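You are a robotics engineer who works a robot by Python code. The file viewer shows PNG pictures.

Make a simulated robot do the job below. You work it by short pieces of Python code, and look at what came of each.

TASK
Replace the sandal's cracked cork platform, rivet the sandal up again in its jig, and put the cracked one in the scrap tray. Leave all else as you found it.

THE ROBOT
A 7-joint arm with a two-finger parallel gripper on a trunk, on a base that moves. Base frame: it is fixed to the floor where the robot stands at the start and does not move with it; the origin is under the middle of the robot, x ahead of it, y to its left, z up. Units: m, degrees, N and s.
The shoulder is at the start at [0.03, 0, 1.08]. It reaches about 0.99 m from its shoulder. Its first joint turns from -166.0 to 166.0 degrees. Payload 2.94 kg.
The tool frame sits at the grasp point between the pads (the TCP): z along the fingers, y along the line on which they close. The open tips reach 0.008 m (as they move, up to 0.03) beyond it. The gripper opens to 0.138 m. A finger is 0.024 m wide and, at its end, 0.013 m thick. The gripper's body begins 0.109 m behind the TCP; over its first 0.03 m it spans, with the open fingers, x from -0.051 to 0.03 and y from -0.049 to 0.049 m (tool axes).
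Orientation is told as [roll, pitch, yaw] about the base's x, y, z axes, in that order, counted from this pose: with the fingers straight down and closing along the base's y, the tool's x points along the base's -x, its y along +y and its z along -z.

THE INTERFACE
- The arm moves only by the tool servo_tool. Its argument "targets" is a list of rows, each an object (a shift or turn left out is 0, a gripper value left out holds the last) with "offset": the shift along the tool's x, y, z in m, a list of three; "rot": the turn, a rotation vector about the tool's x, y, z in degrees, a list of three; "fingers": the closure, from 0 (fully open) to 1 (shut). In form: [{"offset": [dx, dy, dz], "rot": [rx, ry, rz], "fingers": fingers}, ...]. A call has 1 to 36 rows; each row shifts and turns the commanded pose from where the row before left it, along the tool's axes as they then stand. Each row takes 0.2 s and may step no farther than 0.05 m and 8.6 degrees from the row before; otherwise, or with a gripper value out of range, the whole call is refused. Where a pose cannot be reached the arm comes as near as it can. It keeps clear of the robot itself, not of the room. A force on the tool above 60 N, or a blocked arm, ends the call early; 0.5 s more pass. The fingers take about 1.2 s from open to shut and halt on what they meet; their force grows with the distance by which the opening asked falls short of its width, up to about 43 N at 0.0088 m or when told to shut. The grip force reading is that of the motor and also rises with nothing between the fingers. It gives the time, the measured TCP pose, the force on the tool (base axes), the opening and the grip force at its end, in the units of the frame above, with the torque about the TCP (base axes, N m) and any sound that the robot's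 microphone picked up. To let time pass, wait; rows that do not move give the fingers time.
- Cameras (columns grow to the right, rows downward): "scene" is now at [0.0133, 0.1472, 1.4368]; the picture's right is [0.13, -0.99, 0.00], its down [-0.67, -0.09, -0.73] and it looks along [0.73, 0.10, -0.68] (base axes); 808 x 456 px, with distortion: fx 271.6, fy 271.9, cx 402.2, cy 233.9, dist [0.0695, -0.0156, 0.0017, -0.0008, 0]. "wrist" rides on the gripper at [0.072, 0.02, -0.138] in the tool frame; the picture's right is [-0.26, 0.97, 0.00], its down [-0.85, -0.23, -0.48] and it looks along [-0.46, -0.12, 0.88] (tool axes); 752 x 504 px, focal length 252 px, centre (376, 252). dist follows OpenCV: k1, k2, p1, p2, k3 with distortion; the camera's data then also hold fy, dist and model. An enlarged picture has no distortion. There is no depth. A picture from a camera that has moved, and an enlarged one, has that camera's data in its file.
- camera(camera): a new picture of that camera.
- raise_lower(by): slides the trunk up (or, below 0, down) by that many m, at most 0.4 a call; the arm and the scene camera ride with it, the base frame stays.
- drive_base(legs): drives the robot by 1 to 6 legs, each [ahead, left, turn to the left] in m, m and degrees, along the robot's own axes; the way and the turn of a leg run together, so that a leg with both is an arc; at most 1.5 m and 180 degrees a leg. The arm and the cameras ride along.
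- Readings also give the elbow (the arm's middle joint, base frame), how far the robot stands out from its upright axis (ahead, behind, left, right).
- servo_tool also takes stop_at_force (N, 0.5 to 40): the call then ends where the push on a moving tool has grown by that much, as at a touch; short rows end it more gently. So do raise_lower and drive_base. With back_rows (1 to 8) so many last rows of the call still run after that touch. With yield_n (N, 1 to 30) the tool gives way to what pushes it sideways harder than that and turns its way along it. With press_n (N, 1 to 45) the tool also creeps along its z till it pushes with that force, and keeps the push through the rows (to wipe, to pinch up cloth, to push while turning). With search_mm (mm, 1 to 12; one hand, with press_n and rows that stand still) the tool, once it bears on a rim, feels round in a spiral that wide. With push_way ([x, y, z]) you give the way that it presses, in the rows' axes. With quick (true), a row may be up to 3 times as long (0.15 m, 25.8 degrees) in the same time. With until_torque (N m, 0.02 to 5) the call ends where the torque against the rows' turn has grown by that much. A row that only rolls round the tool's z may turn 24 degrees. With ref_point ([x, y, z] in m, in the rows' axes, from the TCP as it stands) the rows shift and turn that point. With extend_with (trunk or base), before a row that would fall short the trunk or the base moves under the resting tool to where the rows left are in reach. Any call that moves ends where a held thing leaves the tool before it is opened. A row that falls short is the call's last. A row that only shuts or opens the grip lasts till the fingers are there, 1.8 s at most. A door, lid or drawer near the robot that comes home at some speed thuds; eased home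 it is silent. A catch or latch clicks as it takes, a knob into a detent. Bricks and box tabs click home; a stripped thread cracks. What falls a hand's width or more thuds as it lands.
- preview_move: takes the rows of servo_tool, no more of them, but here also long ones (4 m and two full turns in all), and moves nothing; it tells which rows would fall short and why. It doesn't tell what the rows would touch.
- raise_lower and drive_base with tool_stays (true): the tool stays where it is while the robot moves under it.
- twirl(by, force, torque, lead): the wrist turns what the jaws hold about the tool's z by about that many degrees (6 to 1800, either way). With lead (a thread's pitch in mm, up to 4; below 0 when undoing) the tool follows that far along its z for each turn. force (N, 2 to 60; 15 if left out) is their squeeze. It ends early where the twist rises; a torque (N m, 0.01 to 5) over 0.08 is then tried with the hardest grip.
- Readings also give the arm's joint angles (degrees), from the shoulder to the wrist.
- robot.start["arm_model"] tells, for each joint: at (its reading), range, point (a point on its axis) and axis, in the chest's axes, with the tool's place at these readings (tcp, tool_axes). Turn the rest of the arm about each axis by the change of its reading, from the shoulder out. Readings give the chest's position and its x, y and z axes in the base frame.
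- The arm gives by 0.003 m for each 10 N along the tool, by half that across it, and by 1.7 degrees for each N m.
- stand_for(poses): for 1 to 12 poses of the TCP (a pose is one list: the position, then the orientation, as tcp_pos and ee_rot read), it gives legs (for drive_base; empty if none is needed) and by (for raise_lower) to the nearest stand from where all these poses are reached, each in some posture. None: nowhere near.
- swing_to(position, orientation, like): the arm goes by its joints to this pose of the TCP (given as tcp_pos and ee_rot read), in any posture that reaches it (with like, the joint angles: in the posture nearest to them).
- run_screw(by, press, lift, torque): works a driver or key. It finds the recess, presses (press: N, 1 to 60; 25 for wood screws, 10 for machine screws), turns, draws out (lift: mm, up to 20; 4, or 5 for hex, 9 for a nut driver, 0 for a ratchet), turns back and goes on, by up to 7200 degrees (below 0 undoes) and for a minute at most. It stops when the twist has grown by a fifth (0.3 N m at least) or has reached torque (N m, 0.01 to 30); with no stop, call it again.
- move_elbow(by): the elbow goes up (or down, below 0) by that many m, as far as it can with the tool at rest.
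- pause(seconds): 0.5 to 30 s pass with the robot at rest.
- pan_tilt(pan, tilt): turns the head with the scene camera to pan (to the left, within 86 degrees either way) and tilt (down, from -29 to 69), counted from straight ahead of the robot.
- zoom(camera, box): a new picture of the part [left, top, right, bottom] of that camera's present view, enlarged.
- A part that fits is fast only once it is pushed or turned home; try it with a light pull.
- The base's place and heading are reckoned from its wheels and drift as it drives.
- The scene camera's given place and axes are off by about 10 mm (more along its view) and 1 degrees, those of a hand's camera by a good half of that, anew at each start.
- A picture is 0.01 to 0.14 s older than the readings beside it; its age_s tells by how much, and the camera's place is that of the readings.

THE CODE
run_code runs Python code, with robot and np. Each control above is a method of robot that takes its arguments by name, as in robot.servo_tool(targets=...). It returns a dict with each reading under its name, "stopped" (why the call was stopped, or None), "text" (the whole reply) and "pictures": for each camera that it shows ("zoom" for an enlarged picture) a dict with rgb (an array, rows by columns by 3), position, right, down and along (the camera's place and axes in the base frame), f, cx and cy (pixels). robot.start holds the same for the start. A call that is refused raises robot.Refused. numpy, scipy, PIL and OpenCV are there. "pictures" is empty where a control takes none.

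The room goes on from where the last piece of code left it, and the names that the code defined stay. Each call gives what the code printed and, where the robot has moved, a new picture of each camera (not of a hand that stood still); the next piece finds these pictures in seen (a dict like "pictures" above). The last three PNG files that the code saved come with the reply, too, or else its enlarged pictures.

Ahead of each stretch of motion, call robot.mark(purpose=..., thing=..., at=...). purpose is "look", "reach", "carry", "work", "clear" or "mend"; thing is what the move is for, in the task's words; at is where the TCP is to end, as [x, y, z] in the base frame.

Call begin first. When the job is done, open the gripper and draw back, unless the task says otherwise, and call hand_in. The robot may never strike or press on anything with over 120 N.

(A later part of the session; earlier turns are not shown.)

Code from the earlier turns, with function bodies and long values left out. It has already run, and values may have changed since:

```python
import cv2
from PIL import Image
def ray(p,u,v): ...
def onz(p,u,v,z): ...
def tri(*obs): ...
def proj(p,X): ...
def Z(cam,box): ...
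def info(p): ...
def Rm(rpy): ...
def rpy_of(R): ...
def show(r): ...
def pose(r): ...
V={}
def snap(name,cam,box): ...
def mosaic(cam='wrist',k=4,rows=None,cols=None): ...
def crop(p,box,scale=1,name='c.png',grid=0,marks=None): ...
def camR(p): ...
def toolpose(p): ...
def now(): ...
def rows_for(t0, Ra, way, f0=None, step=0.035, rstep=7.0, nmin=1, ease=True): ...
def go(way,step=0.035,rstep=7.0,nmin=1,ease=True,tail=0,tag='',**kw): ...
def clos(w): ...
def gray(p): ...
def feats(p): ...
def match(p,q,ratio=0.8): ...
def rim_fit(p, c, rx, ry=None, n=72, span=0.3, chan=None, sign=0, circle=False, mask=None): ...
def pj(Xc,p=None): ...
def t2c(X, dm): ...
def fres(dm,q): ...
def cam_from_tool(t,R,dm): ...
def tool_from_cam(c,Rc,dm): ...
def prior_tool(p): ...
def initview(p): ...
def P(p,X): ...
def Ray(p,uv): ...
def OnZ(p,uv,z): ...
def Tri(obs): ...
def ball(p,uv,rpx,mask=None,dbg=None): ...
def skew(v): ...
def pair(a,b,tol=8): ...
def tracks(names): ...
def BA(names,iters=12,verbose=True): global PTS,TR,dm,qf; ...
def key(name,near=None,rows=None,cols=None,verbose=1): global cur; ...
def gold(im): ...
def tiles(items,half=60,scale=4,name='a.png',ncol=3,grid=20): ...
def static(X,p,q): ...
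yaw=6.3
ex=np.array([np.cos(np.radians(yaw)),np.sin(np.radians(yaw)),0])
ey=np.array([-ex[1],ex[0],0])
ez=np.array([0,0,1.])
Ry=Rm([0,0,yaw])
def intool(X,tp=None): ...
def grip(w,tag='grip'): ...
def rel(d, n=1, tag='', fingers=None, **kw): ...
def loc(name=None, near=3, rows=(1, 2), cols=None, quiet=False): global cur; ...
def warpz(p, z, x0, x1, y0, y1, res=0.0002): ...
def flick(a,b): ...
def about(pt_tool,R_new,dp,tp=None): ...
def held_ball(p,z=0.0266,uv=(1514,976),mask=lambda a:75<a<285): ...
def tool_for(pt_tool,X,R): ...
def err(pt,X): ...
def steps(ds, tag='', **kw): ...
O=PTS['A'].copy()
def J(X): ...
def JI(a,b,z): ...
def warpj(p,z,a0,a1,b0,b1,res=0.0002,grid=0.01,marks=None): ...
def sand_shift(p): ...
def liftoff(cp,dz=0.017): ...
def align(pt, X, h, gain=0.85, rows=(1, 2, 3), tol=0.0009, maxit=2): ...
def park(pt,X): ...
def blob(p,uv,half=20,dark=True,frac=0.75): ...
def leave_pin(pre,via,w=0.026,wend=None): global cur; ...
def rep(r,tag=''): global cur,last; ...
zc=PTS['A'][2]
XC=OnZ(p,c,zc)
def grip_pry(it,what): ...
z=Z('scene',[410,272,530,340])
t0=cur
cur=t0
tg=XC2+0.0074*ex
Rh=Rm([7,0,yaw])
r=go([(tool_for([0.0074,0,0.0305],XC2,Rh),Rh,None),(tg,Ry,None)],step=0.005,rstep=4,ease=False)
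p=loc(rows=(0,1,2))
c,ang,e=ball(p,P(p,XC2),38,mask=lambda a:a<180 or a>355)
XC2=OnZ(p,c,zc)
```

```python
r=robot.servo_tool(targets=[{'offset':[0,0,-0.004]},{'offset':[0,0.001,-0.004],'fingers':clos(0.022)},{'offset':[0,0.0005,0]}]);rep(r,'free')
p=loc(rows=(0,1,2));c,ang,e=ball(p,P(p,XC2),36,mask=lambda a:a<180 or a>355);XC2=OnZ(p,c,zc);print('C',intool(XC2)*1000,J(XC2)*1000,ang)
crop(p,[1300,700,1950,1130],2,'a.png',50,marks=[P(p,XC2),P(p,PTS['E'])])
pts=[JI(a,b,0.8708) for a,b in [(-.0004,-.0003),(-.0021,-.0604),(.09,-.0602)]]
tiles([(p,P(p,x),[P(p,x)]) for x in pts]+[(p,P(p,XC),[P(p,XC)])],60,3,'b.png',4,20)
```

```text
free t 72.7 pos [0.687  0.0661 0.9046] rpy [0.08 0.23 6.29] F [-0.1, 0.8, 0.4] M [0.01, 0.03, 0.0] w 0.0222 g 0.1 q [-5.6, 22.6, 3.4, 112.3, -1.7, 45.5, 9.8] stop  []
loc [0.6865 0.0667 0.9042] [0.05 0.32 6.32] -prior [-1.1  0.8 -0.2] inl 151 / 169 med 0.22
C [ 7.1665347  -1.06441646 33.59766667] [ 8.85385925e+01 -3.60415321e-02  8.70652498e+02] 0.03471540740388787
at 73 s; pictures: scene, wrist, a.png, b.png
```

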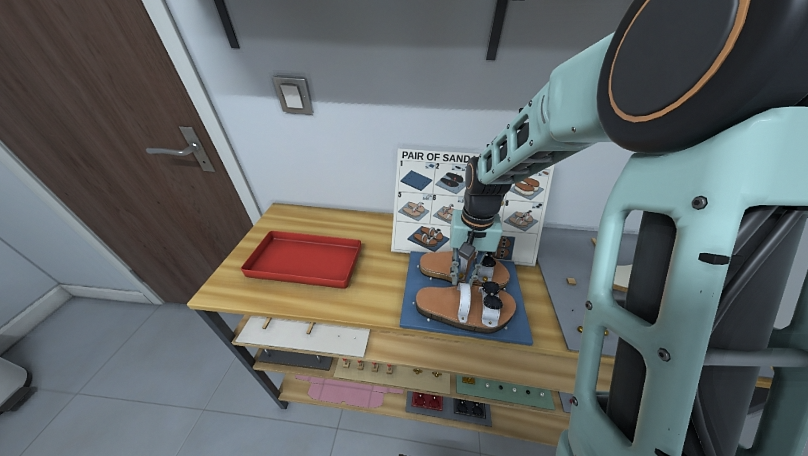

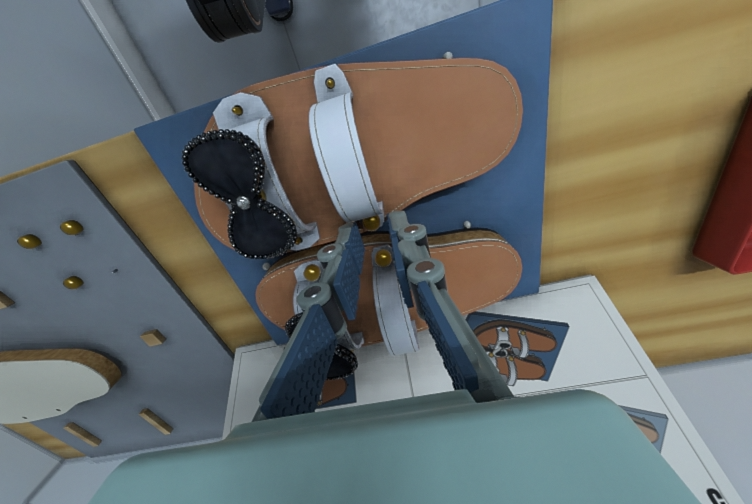

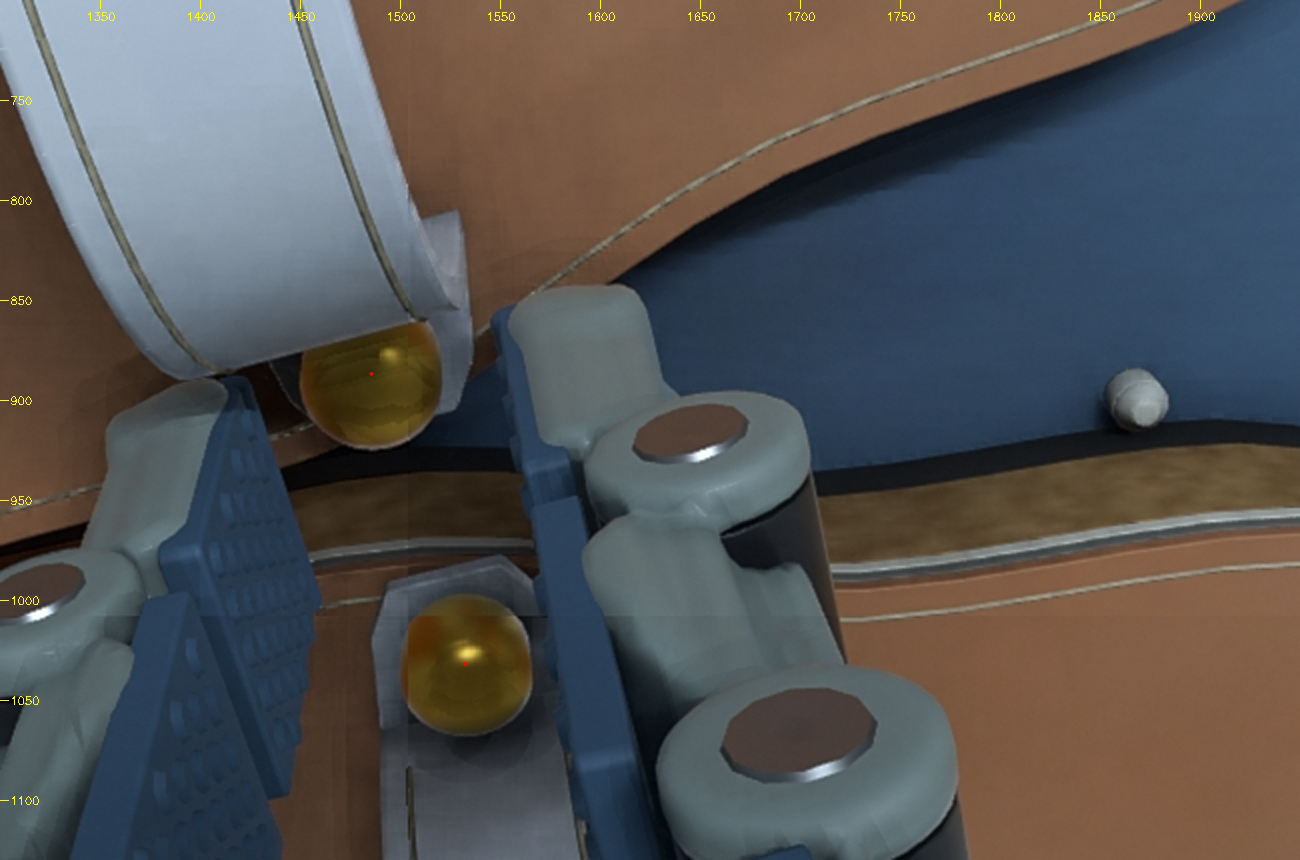

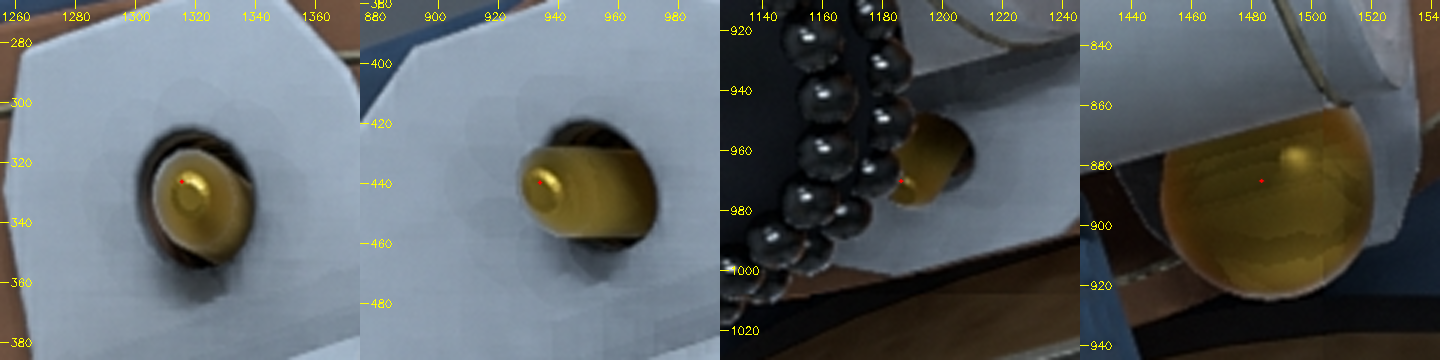

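```python
r=robot.servo_tool(targets=[{'offset':[0,-0.0009,0.003],'fingers':clos(0.0185)},{'offset':[0,0,0.003]},{'offset':[0,0,0.0015]},{'offset':[0,0,0.0015]}],stop_at_force=3);rep(r,'touch')
p=loc(rows=(0,1,2));print('C',intool(XC2)*1000)
crop(p,[1300,700,1950,1130],2,'a.png',50,marks=[P(p,XC2),P(p,PTS['E'])])
```

```text
touch t 73.9 pos [0.6863 0.0653 0.8971] rpy [0.02 0.3  6.3 ] F [0.5, 0.0, 1.1] M [0.01, -0.02, -0.01] w 0.0181 g 0.1 q [-5.5, 23.5, 3.4, 112.6, -1.7, 44.3, 9.8] stop  []
loc [0.6868 0.0658 0.896 ] [0.06 0.34 6.32] -prior [-0.2 -0.  -0.6] inl 150 / 168 med 0.25
C [ 7.46913477 -0.13196226 25.36016967]
at 74 s; pictures: scene, wrist, a.png
```

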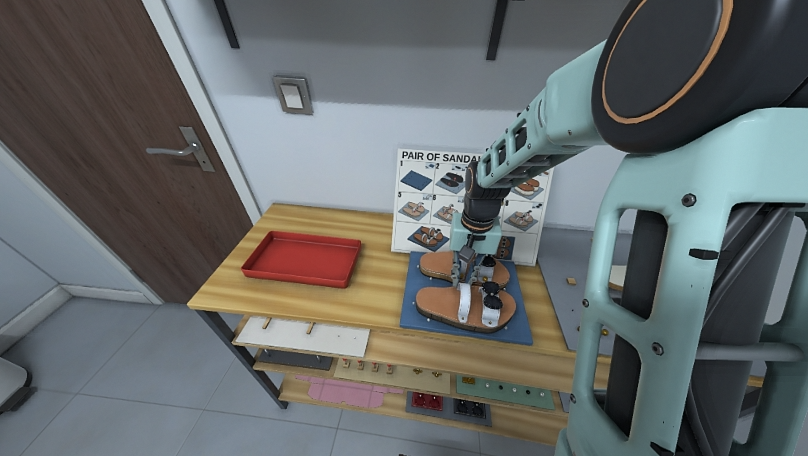

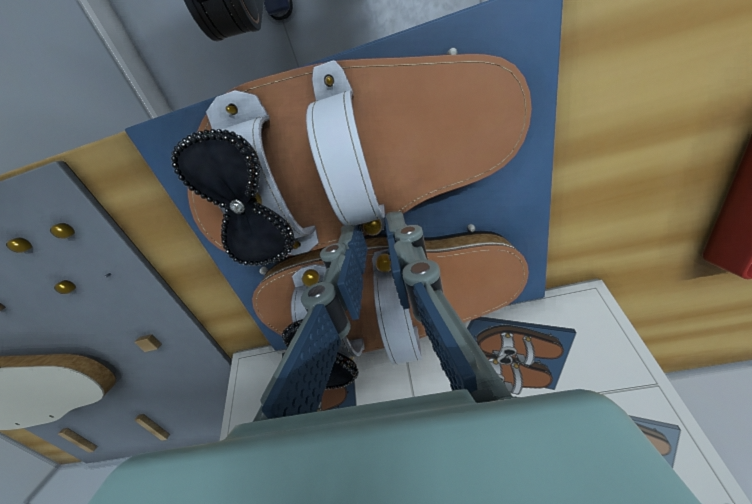

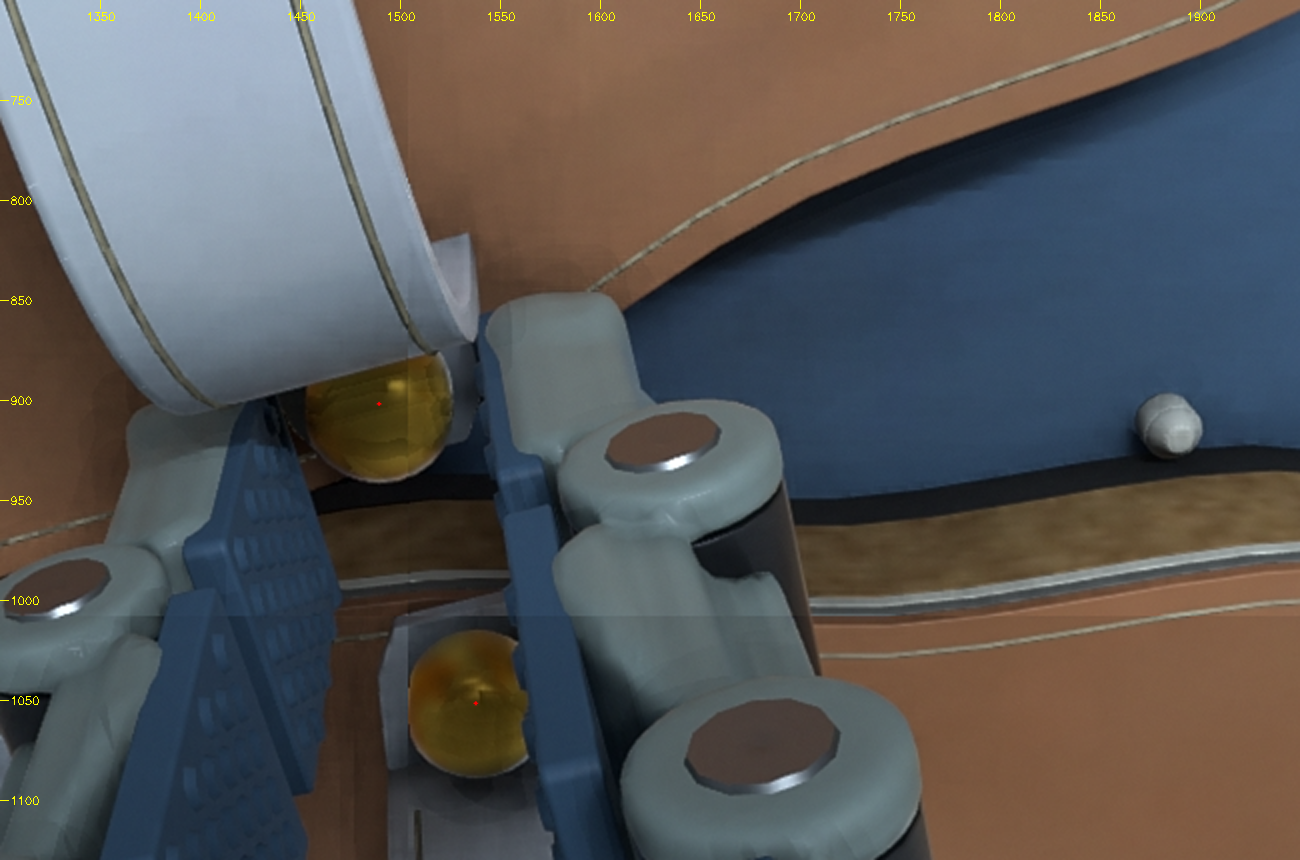

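```python
grip(0.003)
robot.mark(purpose='work',thing='lever off the far rivet cap of the instep strap, toward the toe',at=[0.687,0.06,0.897])
for n in (6,2):
    r=robot.servo_tool(targets=[{'rot':[-1.75,0,0]} for _ in range(n)],ref_point=[0.0075,-0.012,0.027],press_n=6);rep(r,'pry')
    if 'pop' in r['text']: break
z=Z('wrist',[300,170,480,275]);Image.fromarray(z['rgb']).save('a.png')
```

```text
grip t 74.7 pos [0.6862 0.0652 0.8972] rpy [0.03 0.29 6.29] F [0.5, 0.3, -0.8] M [-0.02, -0.01, 0.01] w 0.013 g 36.6 q [-5.5, 23.5, 3.4, 112.7, -1.7, 44.2, 9.7] stop  ['mean force: [0.32, 0.01, 0.31]']
pry t 76.3 pos [0.6853 0.0612 0.897 ] rpy [10.05  0.1   6.4 ] F [-1.8, 1.6, 4.3] M [-0.26, 0.08, 0.02] w 0.0134 g 37.0 q [5.6, 23.5, 8.5, 113.8, 10.0, 43.1, -5.3] stop  []
pry t 77.2 pos [0.6869 0.0582 0.8956] rpy [13.49  0.27  6.39] F [-1.9, 2.0, 6.1] M [-0.25, 0.06, 0.0] w 0.0134 g 37.6 q [9.2, 24.1, 10.1, 113.7, 13.7, 43.8, -10.2] stop  []
at 77 s; pictures: scene, wrist, a.png
```

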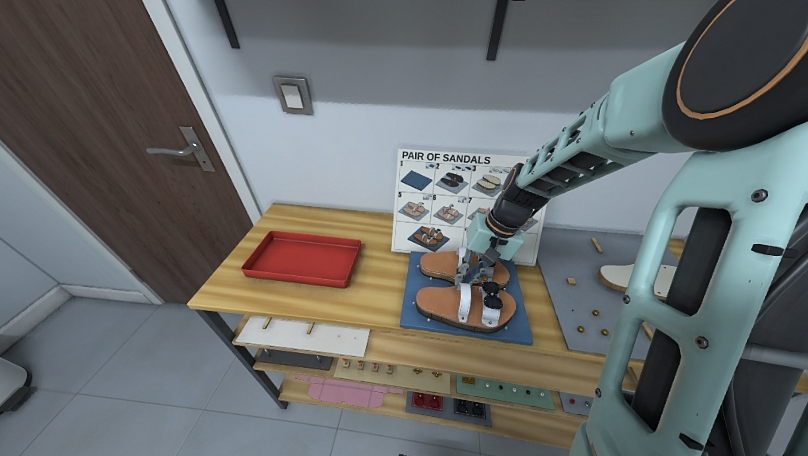

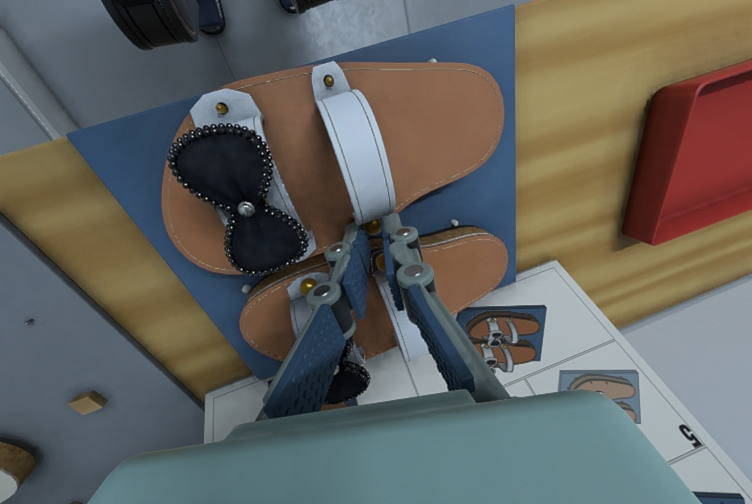

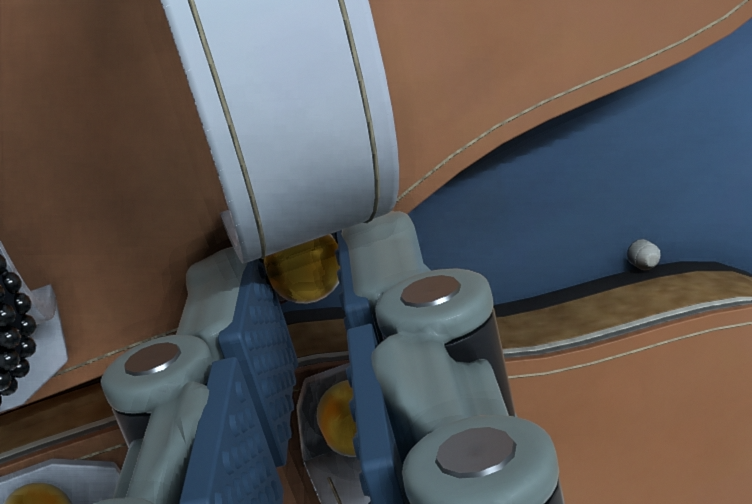

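```python
p=loc(rows=(0,1,2));print('C',intool(XC2)*1000)
c,ang,e=ball(p,P(p,XC2),38,mask=lambda a:40<a<190);print('C seen',intool(OnZ(p,c,zc))*1000)
pts=[JI(a,b,0.8708) for a,b in [(.0002,-.0000),(-.0016,-.0602),(.0904,-.060)]]
tiles([(p,P(p,x),[P(p,x)]) for x in pts]+[(p,P(p,XC2),[P(p,XC2)])],60,3,'b.png',4,20)
z=Z('scene',[410,272,530,340]);Image.fromarray(z['rgb']).save('c.png')
z=Z('scene',[450,265,500,295]);Image.fromarray(z['rgb']).save('a.png')
```

```text
loc [0.6873 0.0594 0.8965] [13.43  0.38  6.44] -prior [-1.1  0.7  0.2] inl 122 / 134 med 0.25
C [ 7.20345103  0.11404259 26.70035736]
C seen [ 6.83570392 -0.029028   26.66372164]
at 77 s; pictures: b.png, c.png, a.png
```

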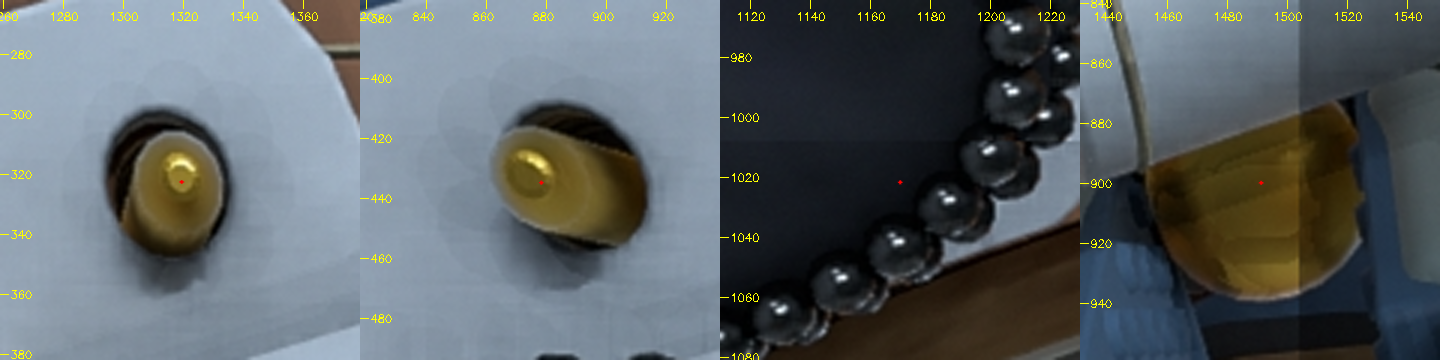

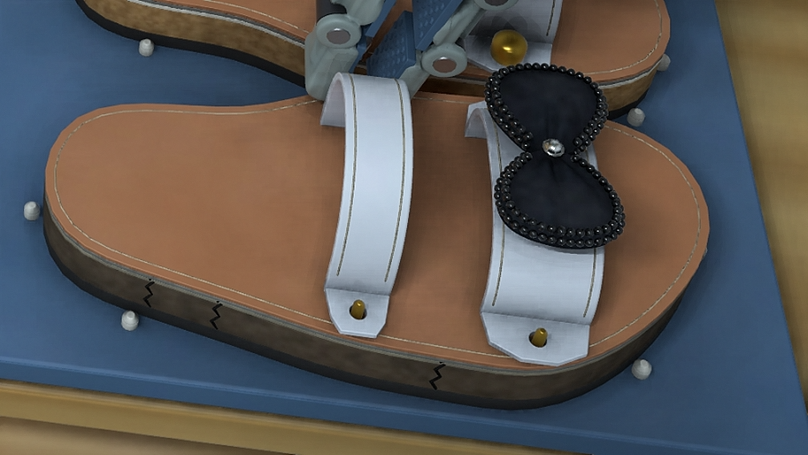

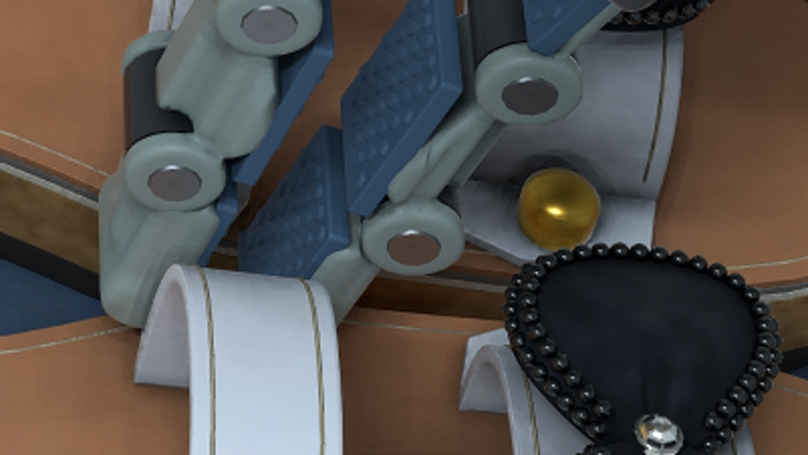

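```python
r=robot.servo_tool(targets=[{'rot':[-1.5,0,0],'fingers':1.0} for _ in range(2)],ref_point=[0.007,-0.015,0.027],press_n=5);rep(r,'pry')
z=Z('wrist',[300,170,480,275]);Image.fromarray(z['rgb']).save('a.png')
```

```text
pry t 77.9 pos [0.6876 0.0577 0.8972] rpy [16.87  0.24  6.39] F [-1.8, 1.4, 6.0] M [0.06, 0.08, -0.01] w 0.0134 g 37.0 q [12.8, 24.7, 11.7, 113.8, 17.5, 44.2, -15.0] stop  ['heard: pop']
at 78 s; pictures: scene, wrist, a.png
```

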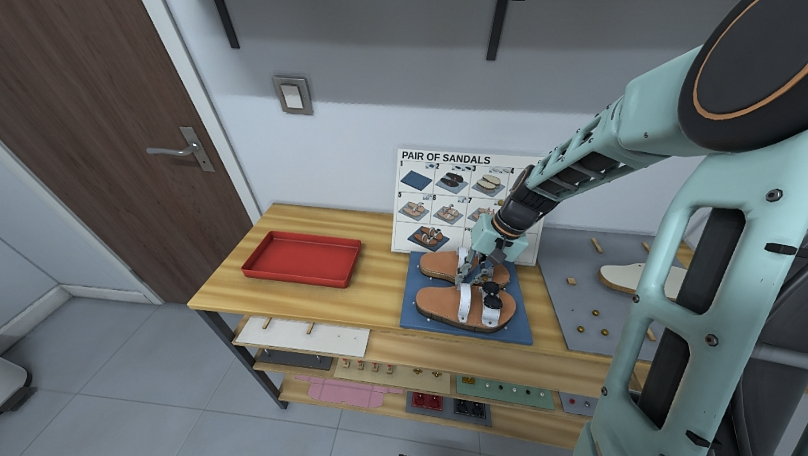

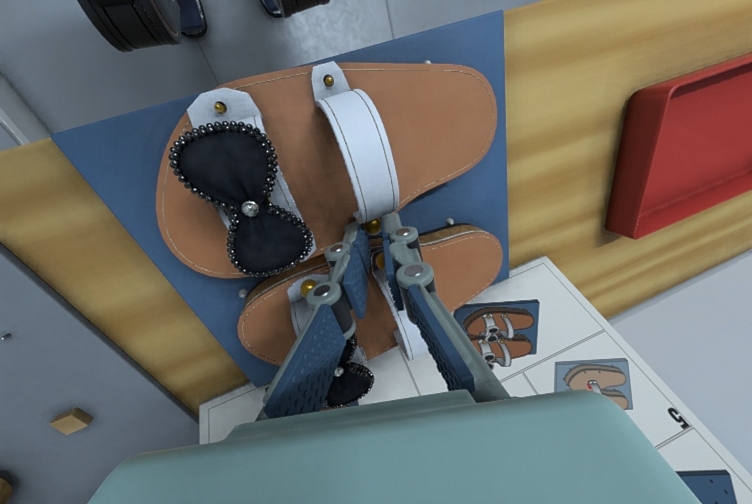

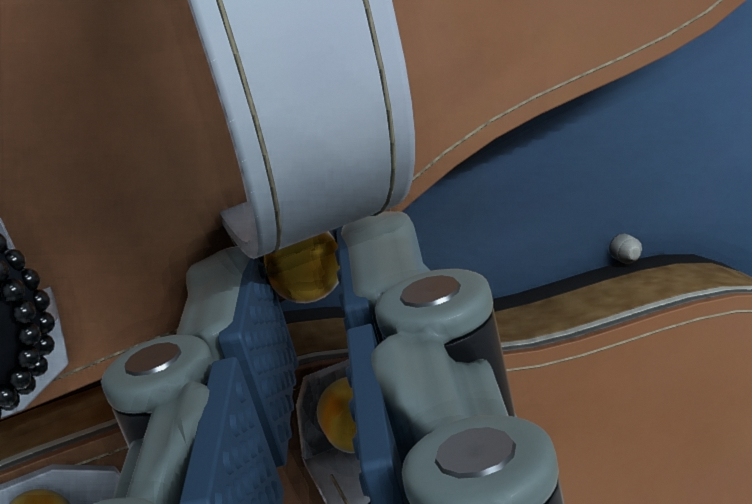

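```python
cp=[0.007,0,0.0268]
tgt=tool_for([cp[0],0,0.0304],PTS['P3']+[0,0,0.0135],Ry)
robot.mark(purpose='carry',thing='far rivet cap of the instep strap, to a pin on the mat',at=tgt.tolist())
Rh=Rm([6,0,yaw])
r=go([(about(cp,Rh,[0,0,0.005]),Rh,None),(about(cp,Ry,0.001*ex+[0,0,0.009]),Ry,None),(about(cp,Ry,0.002*ex+[0,0,0.019]),Ry,None)],step=0.006,rstep=5,ease=False,tag='lift')
if r['wrist_force'][2]>-1.7 and r['grip_width']>0.012:
    r=go([(JI(0.101,0.0,0.935),Ry,None),(JI(0.103,-0.012,0.957),Ry,None),(JI(0.102,-0.12,0.96),Ry,None),(JI(0.097,-0.23,0.915),Ry,None),(tgt+[0,0.002,0.012],Ry,None),(tgt,Ry,None)],step=0.03,tail=1)
    p=key('W12');hb=held_ball(p,uv=(1490,900));cb=[hb[0],0,0.0304];print(hb*1000,err(cb,PTS['P3'])*1000)
    crop(p,[1200,750,1700,1050],2.5,'a.png',50,marks=[P(p,PTS[n]) for n in ('P3','P4')]+[P(p,cur[0]+cur[1]@hb)])
z=Z('scene',[410,272,530,340]);Image.fromarray(z['rgb']).save('c.png')
```

```text
lift t 79.3 pos [0.6863 0.0656 0.9148] rpy [ 0.33 -0.2   6.27] F [-0.1, -0.9, -0.3] M [0.02, -0.04, 0.03] w 0.0134 g 36.7 q [-4.9, 21.3, 3.9, 112.3, -1.4, 46.2, 9.4] stop  []
 t 82.3 pos [ 0.7173 -0.2053  0.871 ] rpy [-0.53  0.23  6.32] F [-1.5, -0.1, -0.5] M [-0.01, -0.02, -0.01] w 0.0134 g 36.8 q [22.4, 31.3, -3.5, 104.6, 2.0, 44.2, -26.9] stop  []
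W12 tool [ 0.7182 -0.205   0.8706] [-0.4   0.13  6.29] -prior mm [-0.28  0.5  -0.65] inl 526 / 553 med 0.1
dm [ 3.42  2.5  -1.2 ] [ 0.346 -0.753  0.043] sd [0.36 0.15 0.53 0.76 2.44 0.62]
[ 7.64214513  0.06616021 26.6       ] [ 1.73947437 -0.58311524 12.5048552 ]
at 82 s; pictures: scene, wrist, a.png, c.png
```

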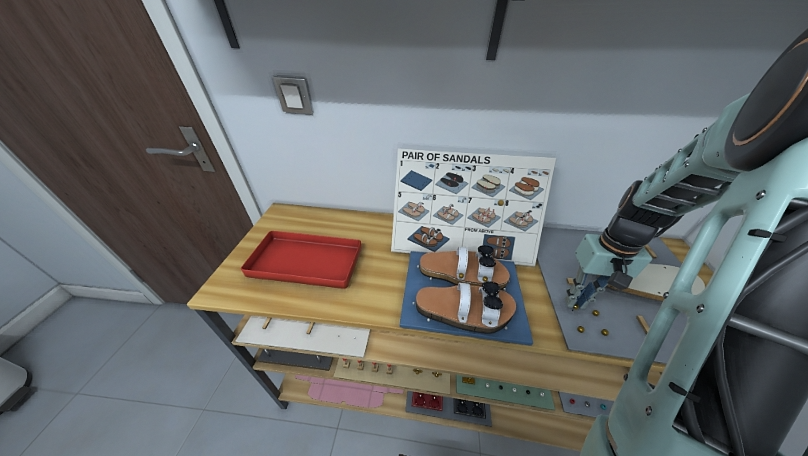

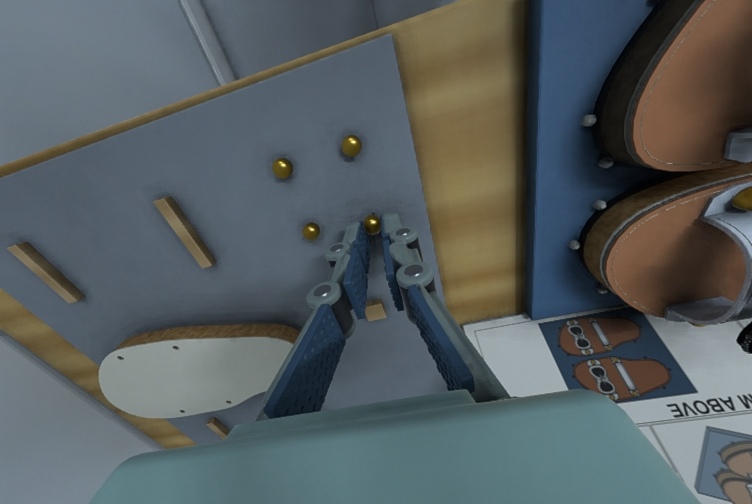

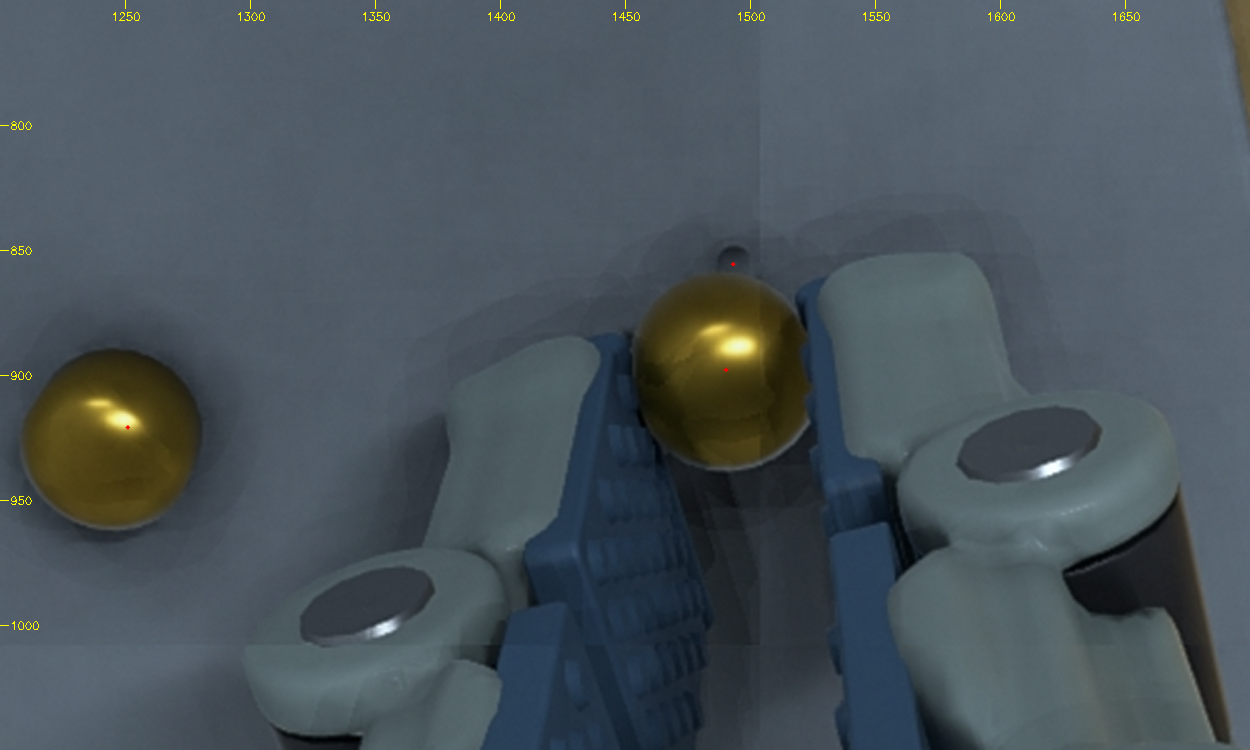

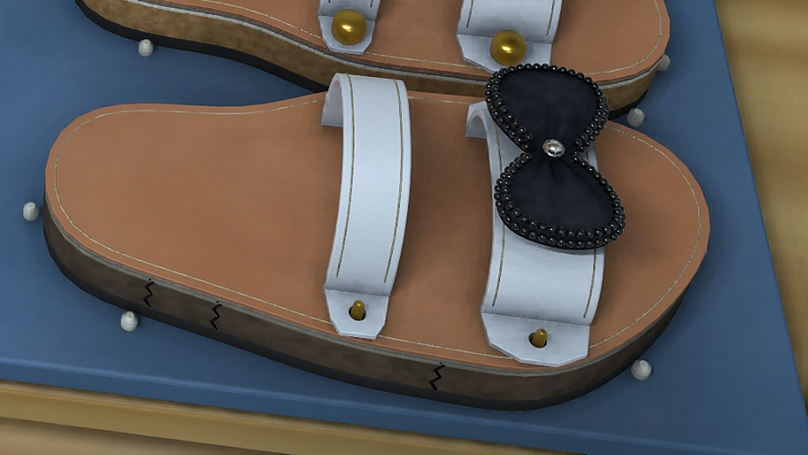

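```python
def align(pt,X,h,gain=0.8,rows=(1,2,3),tol=0.0011,maxit=2):
    for k in range(maxit):
        e0=err(pt,X)
        if k and np.hypot(*e0[:2])<tol: break
        d=np.array([-e0[0]*gain,-e0[1]*gain,h-e0[2]])
        steps([d*0.7,d*0.3,[0,0,0]],tag='align');p=loc(rows=rows);print(' err',np.round(err(pt,X)*1000,2));gain=0.7
    return p
def park(pt,X):
    p=align(pt,X,0.006);e0=err(pt,X)
    n=3;r=steps([[-e0[0]*0.5,-e0[1]*0.5,-0.001]]+[[0,0,-(e0[2]-0.001)/n]]*n,stop_at_force=3,tag='seat')
    p=loc(rows=(1,2,3));e0=err(pt,X);print(' err',np.round(e0*1000,2));return p,e0
p,e0=park(cb,PTS['P3'])
crop(p,[1200,750,1700,1050],1.5,'a.png',50)
```

```text
align t 83.1 pos [ 0.7144 -0.2047  0.8654] rpy [-0.33  0.23  6.24] F [0.3, 0.1, 0.5] M [0.02, 0.02, 0.03] w 0.0134 g 36.8 q [22.5, 31.6, -3.5, 104.9, 2.1, 43.5, -27.0] stop  []
loc [ 0.7172 -0.2051  0.8662] [-0.41  0.14  6.29] -prior [ 1.4 -0.5  0.1] inl 371 / 405 med 0.16
 err [ 0.67 -0.68  8.14]
seat t 84.2 pos [ 0.7145 -0.2037  0.8591] rpy [-0.36  0.2   6.38] F [-0.6, 0.0, 1.3] M [0.03, -0.04, -0.01] w 0.0134 g 36.3 q [22.4, 32.3, -3.4, 105.4, 2.1, 42.4, -27.0] stop  []
loc [ 0.7158 -0.204   0.8583] [-0.4   0.16  6.28] -prior [ 0.4 -0.4 -0.1] inl 302 / 324 med 0.16
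 err [-0.69  0.38  0.25]
at 84 s; pictures: scene, wrist, a.png
```

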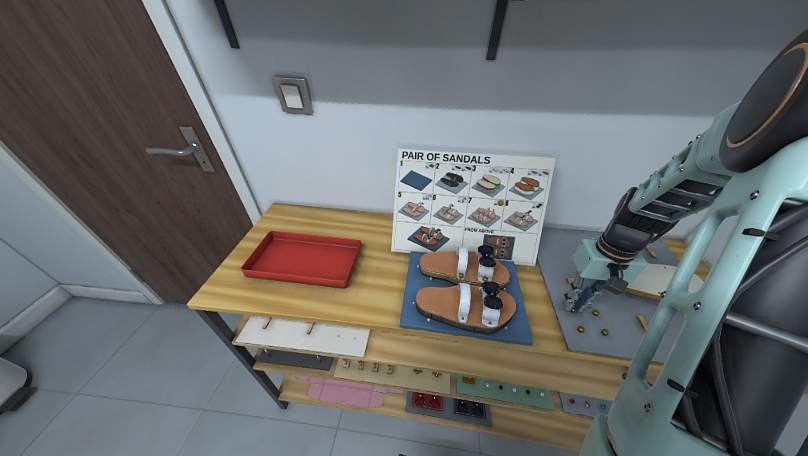

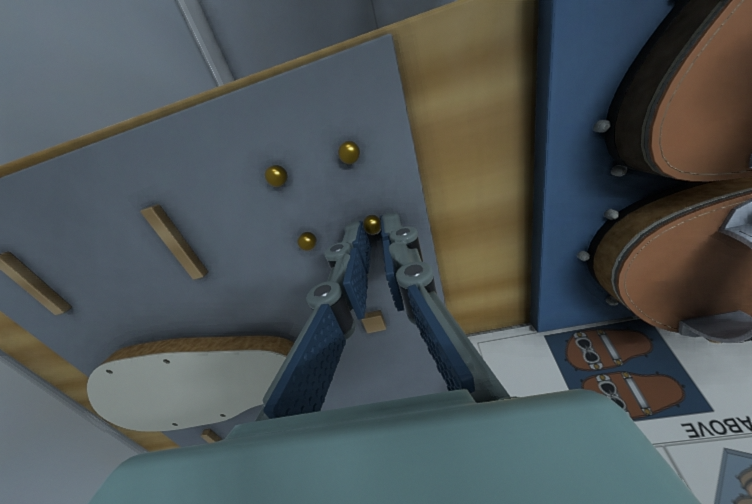

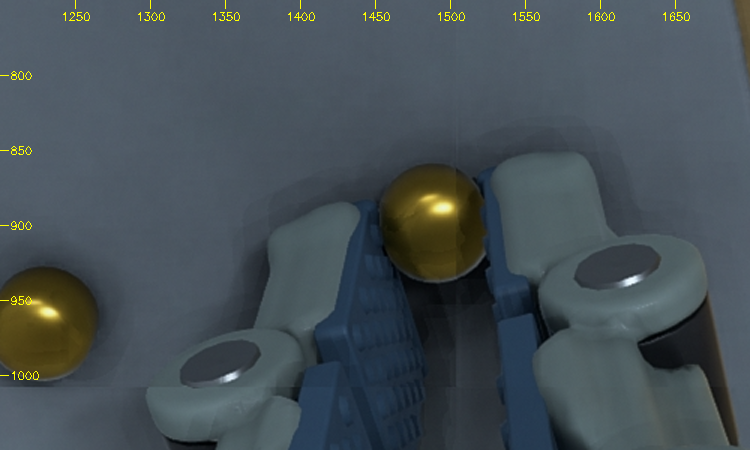

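```python
W11=V['W11'];W7=V['W7']
im=warpj(W11,0.8642,-0.03,0.15,-0.15,0.15,res=0.00022)
Image.fromarray(im).save('a.png')
def warpv(p,b,a0,a1,z0,z1,res=0.0002,grid=0.01):
    Zg,A=np.meshgrid(np.arange(z1,z0,-res),np.arange(a0,a1,res),indexing='ij')
    Xw=O+A[...,None]*ex+b*ey+Zg[...,None]*ez;uv=P(p,Xw).astype(np.float32)-0.5
    im=cv2.remap(p['rgb'],uv[...,0],uv[...,1],cv2.INTER_CUBIC)
    for z in np.arange(np.ceil(z0/grid),z1/grid)*grid:
        y=int(round((z1-z)/res));cv2.line(im,(0,y),(8,y),(255,255,0),1);cv2.putText(im,'%d'%round(z*1000),(10,y+4),0,0.36,(255,255,0),1)
    for a in np.arange(np.ceil(a0/grid),a1/grid)*grid:
        x=int(round((a-a0)/res));cv2.line(im,(x,0),(x,8),(255,255,0),1);cv2.putText(im,'%d'%round(a*1000),(x-10,20),0,0.36,(255,255,0),1)
    return im
Image.fromarray(warpj(V['W10'],0.8358,-0.03,0.27,-0.63,-0.22,res=0.0003,grid=0.02)).save('b.png')
crop(V['W5'],[2250,750,2500,1000],4,'c.png',20)
```

```text
at 84 s; pictures: a.png, b.png, c.png
```

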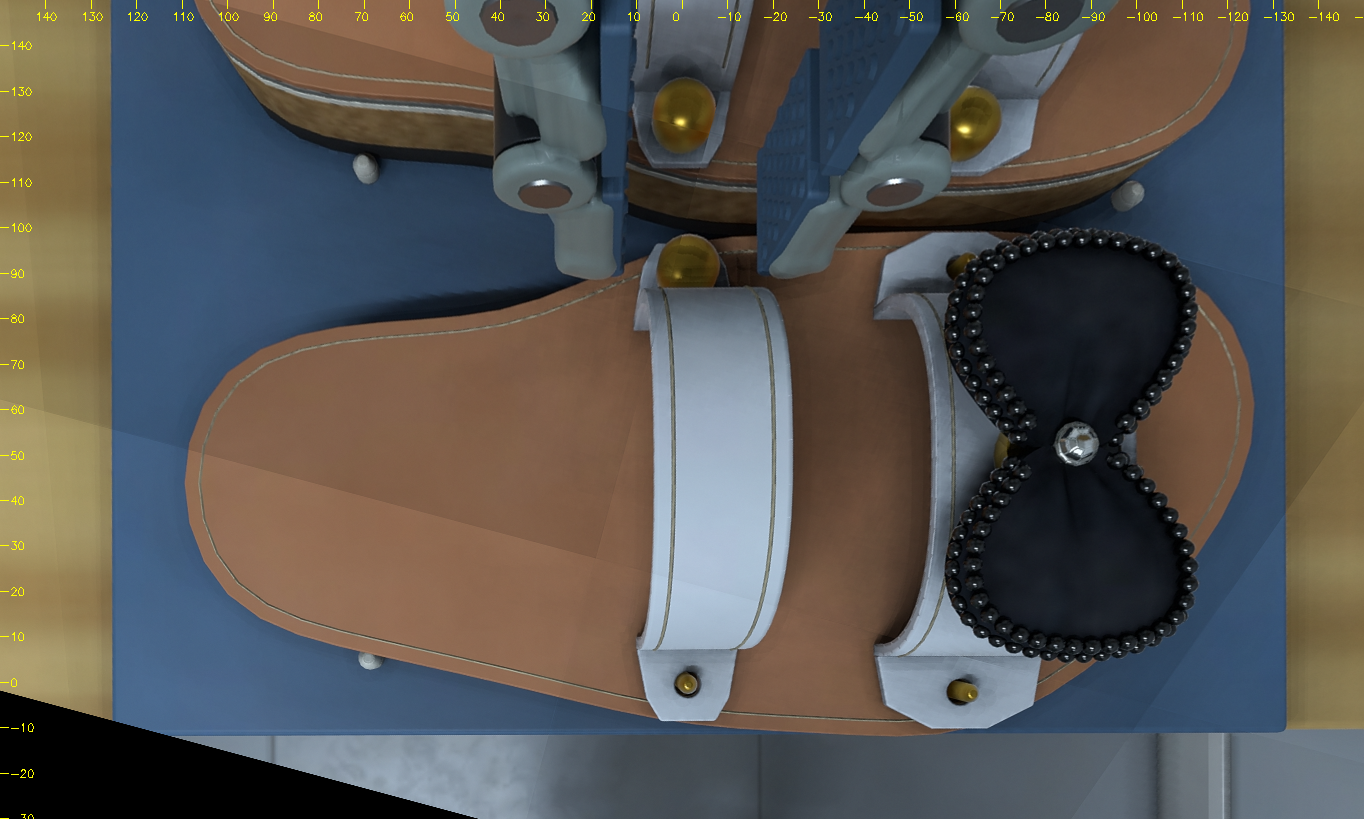

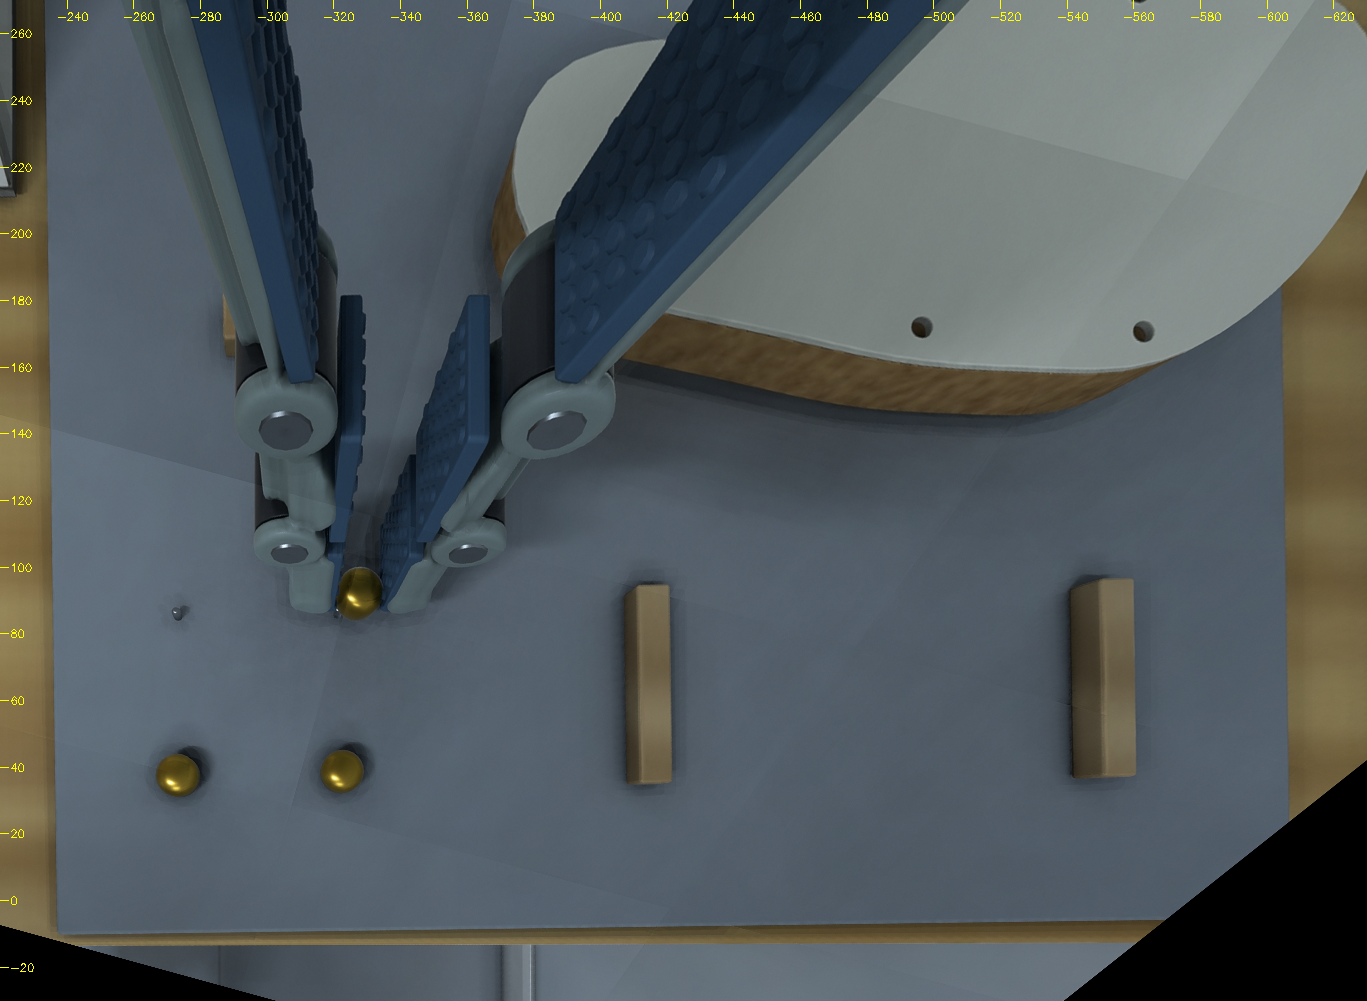

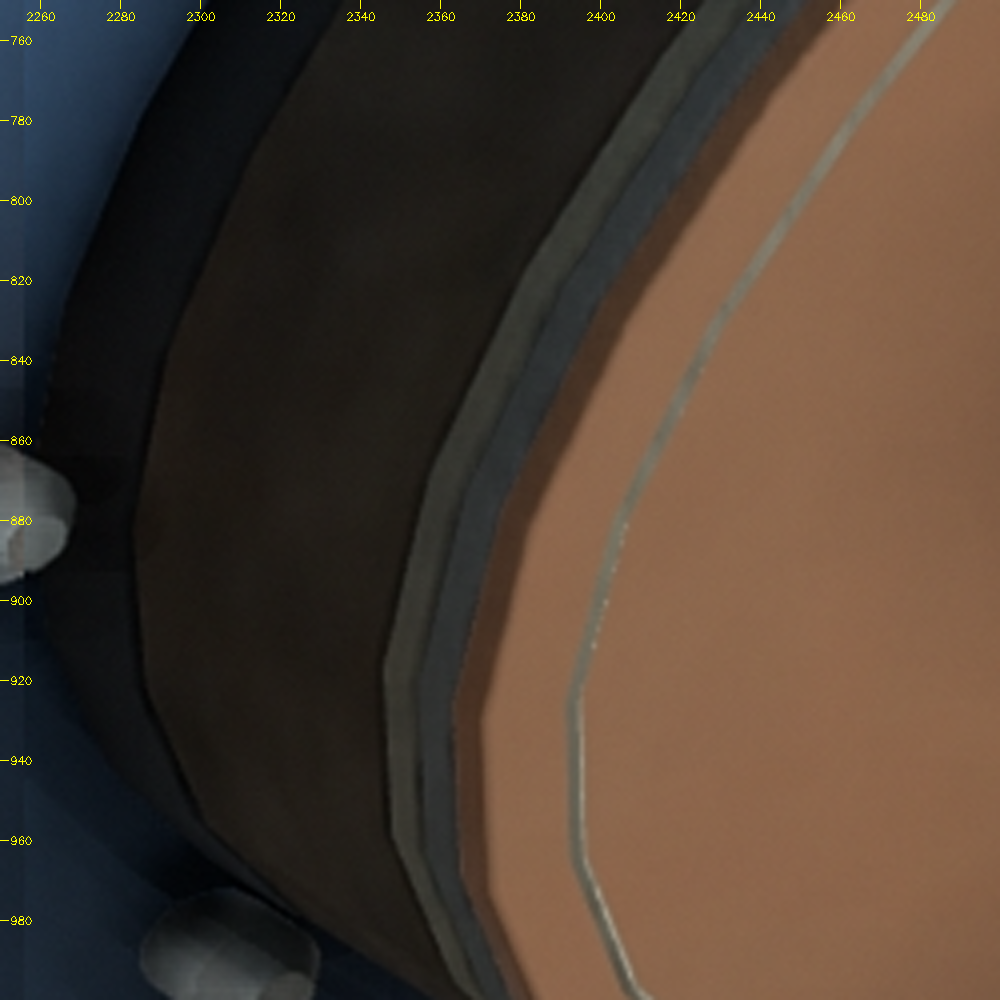

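```python
W5=V['W5']
def onb(p,uv,b):
    d=Ray(p,uv);s=(b-(p['c']-O)@ey)/(d@ey);return p['c']+s*d
for n,uv in [('outsole bottom',(2259.5,862)),('outsole top',(2283.5,880)),('cork top',(2346,920)),('cream top',(2355,925)),('grey top',(2363.5,929)),('brown top',(2370.7,932))]:
    print(n,np.round(J(onb(W5,uv,-0.1254))*1000,1))
# stitch line height from two views
for z in (0.8632,0.8637,0.8642,0.8647,0.8652):
    def st(p):
        im=cv2.cvtColor(warpj(p,z,0.04,0.08,0.098,0.112,res=0.00005,grid=0),cv2.COLOR_RGB2GRAY).astype(float);row=im[660:700].mean(0);return 0.112-0.00005*np.argmax(row)
    print(z,[round(st(V[a])*1000,2) for a in ('W1','W2','W3','W4')])
R96=Rm([0,0,yaw+90])
def prev(way):
    r=robot.preview_move(targets=rows_for(cur[0],cur[1],way,None,0.045,8.0));print(r['text'])
prev([(cur[0]+[0,0,0.1],Ry,None),(JI(0.043,0.027,0.97),R96,None),(JI(0.043,0.027,0.866),R96,None)])
```

```text
outsole bottom [  60.1 -125.4  834.6]
outsole top [  61.1 -125.4  841.5]
cork top [  62.1 -125.4  857.7]
cream top [  62.1 -125.4  859.8]
grey top [  62.  -125.4  861.7]
brown top [  61.8 -125.4  863.3]
0.8632 [np.float64(106.9), np.float64(106.9), np.float64(107.05), np.float64(107.15)]
0.8637 [np.float64(106.75), np.float64(106.7), np.float64(106.8), np.float64(106.8)]
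0.8642 [np.float64(106.6), np.float64(106.5), np.float64(106.6), np.float64(106.5)]
0.8647 [np.float64(106.45), np.float64(106.35), np.float64(106.35), np.float64(106.25)]
0.8652 [np.float64(106.3), np.float64(106.15), np.float64(106.15), np.float64(105.9)]
every row is in reach
at 84 s; pictures: scene, wrist
```

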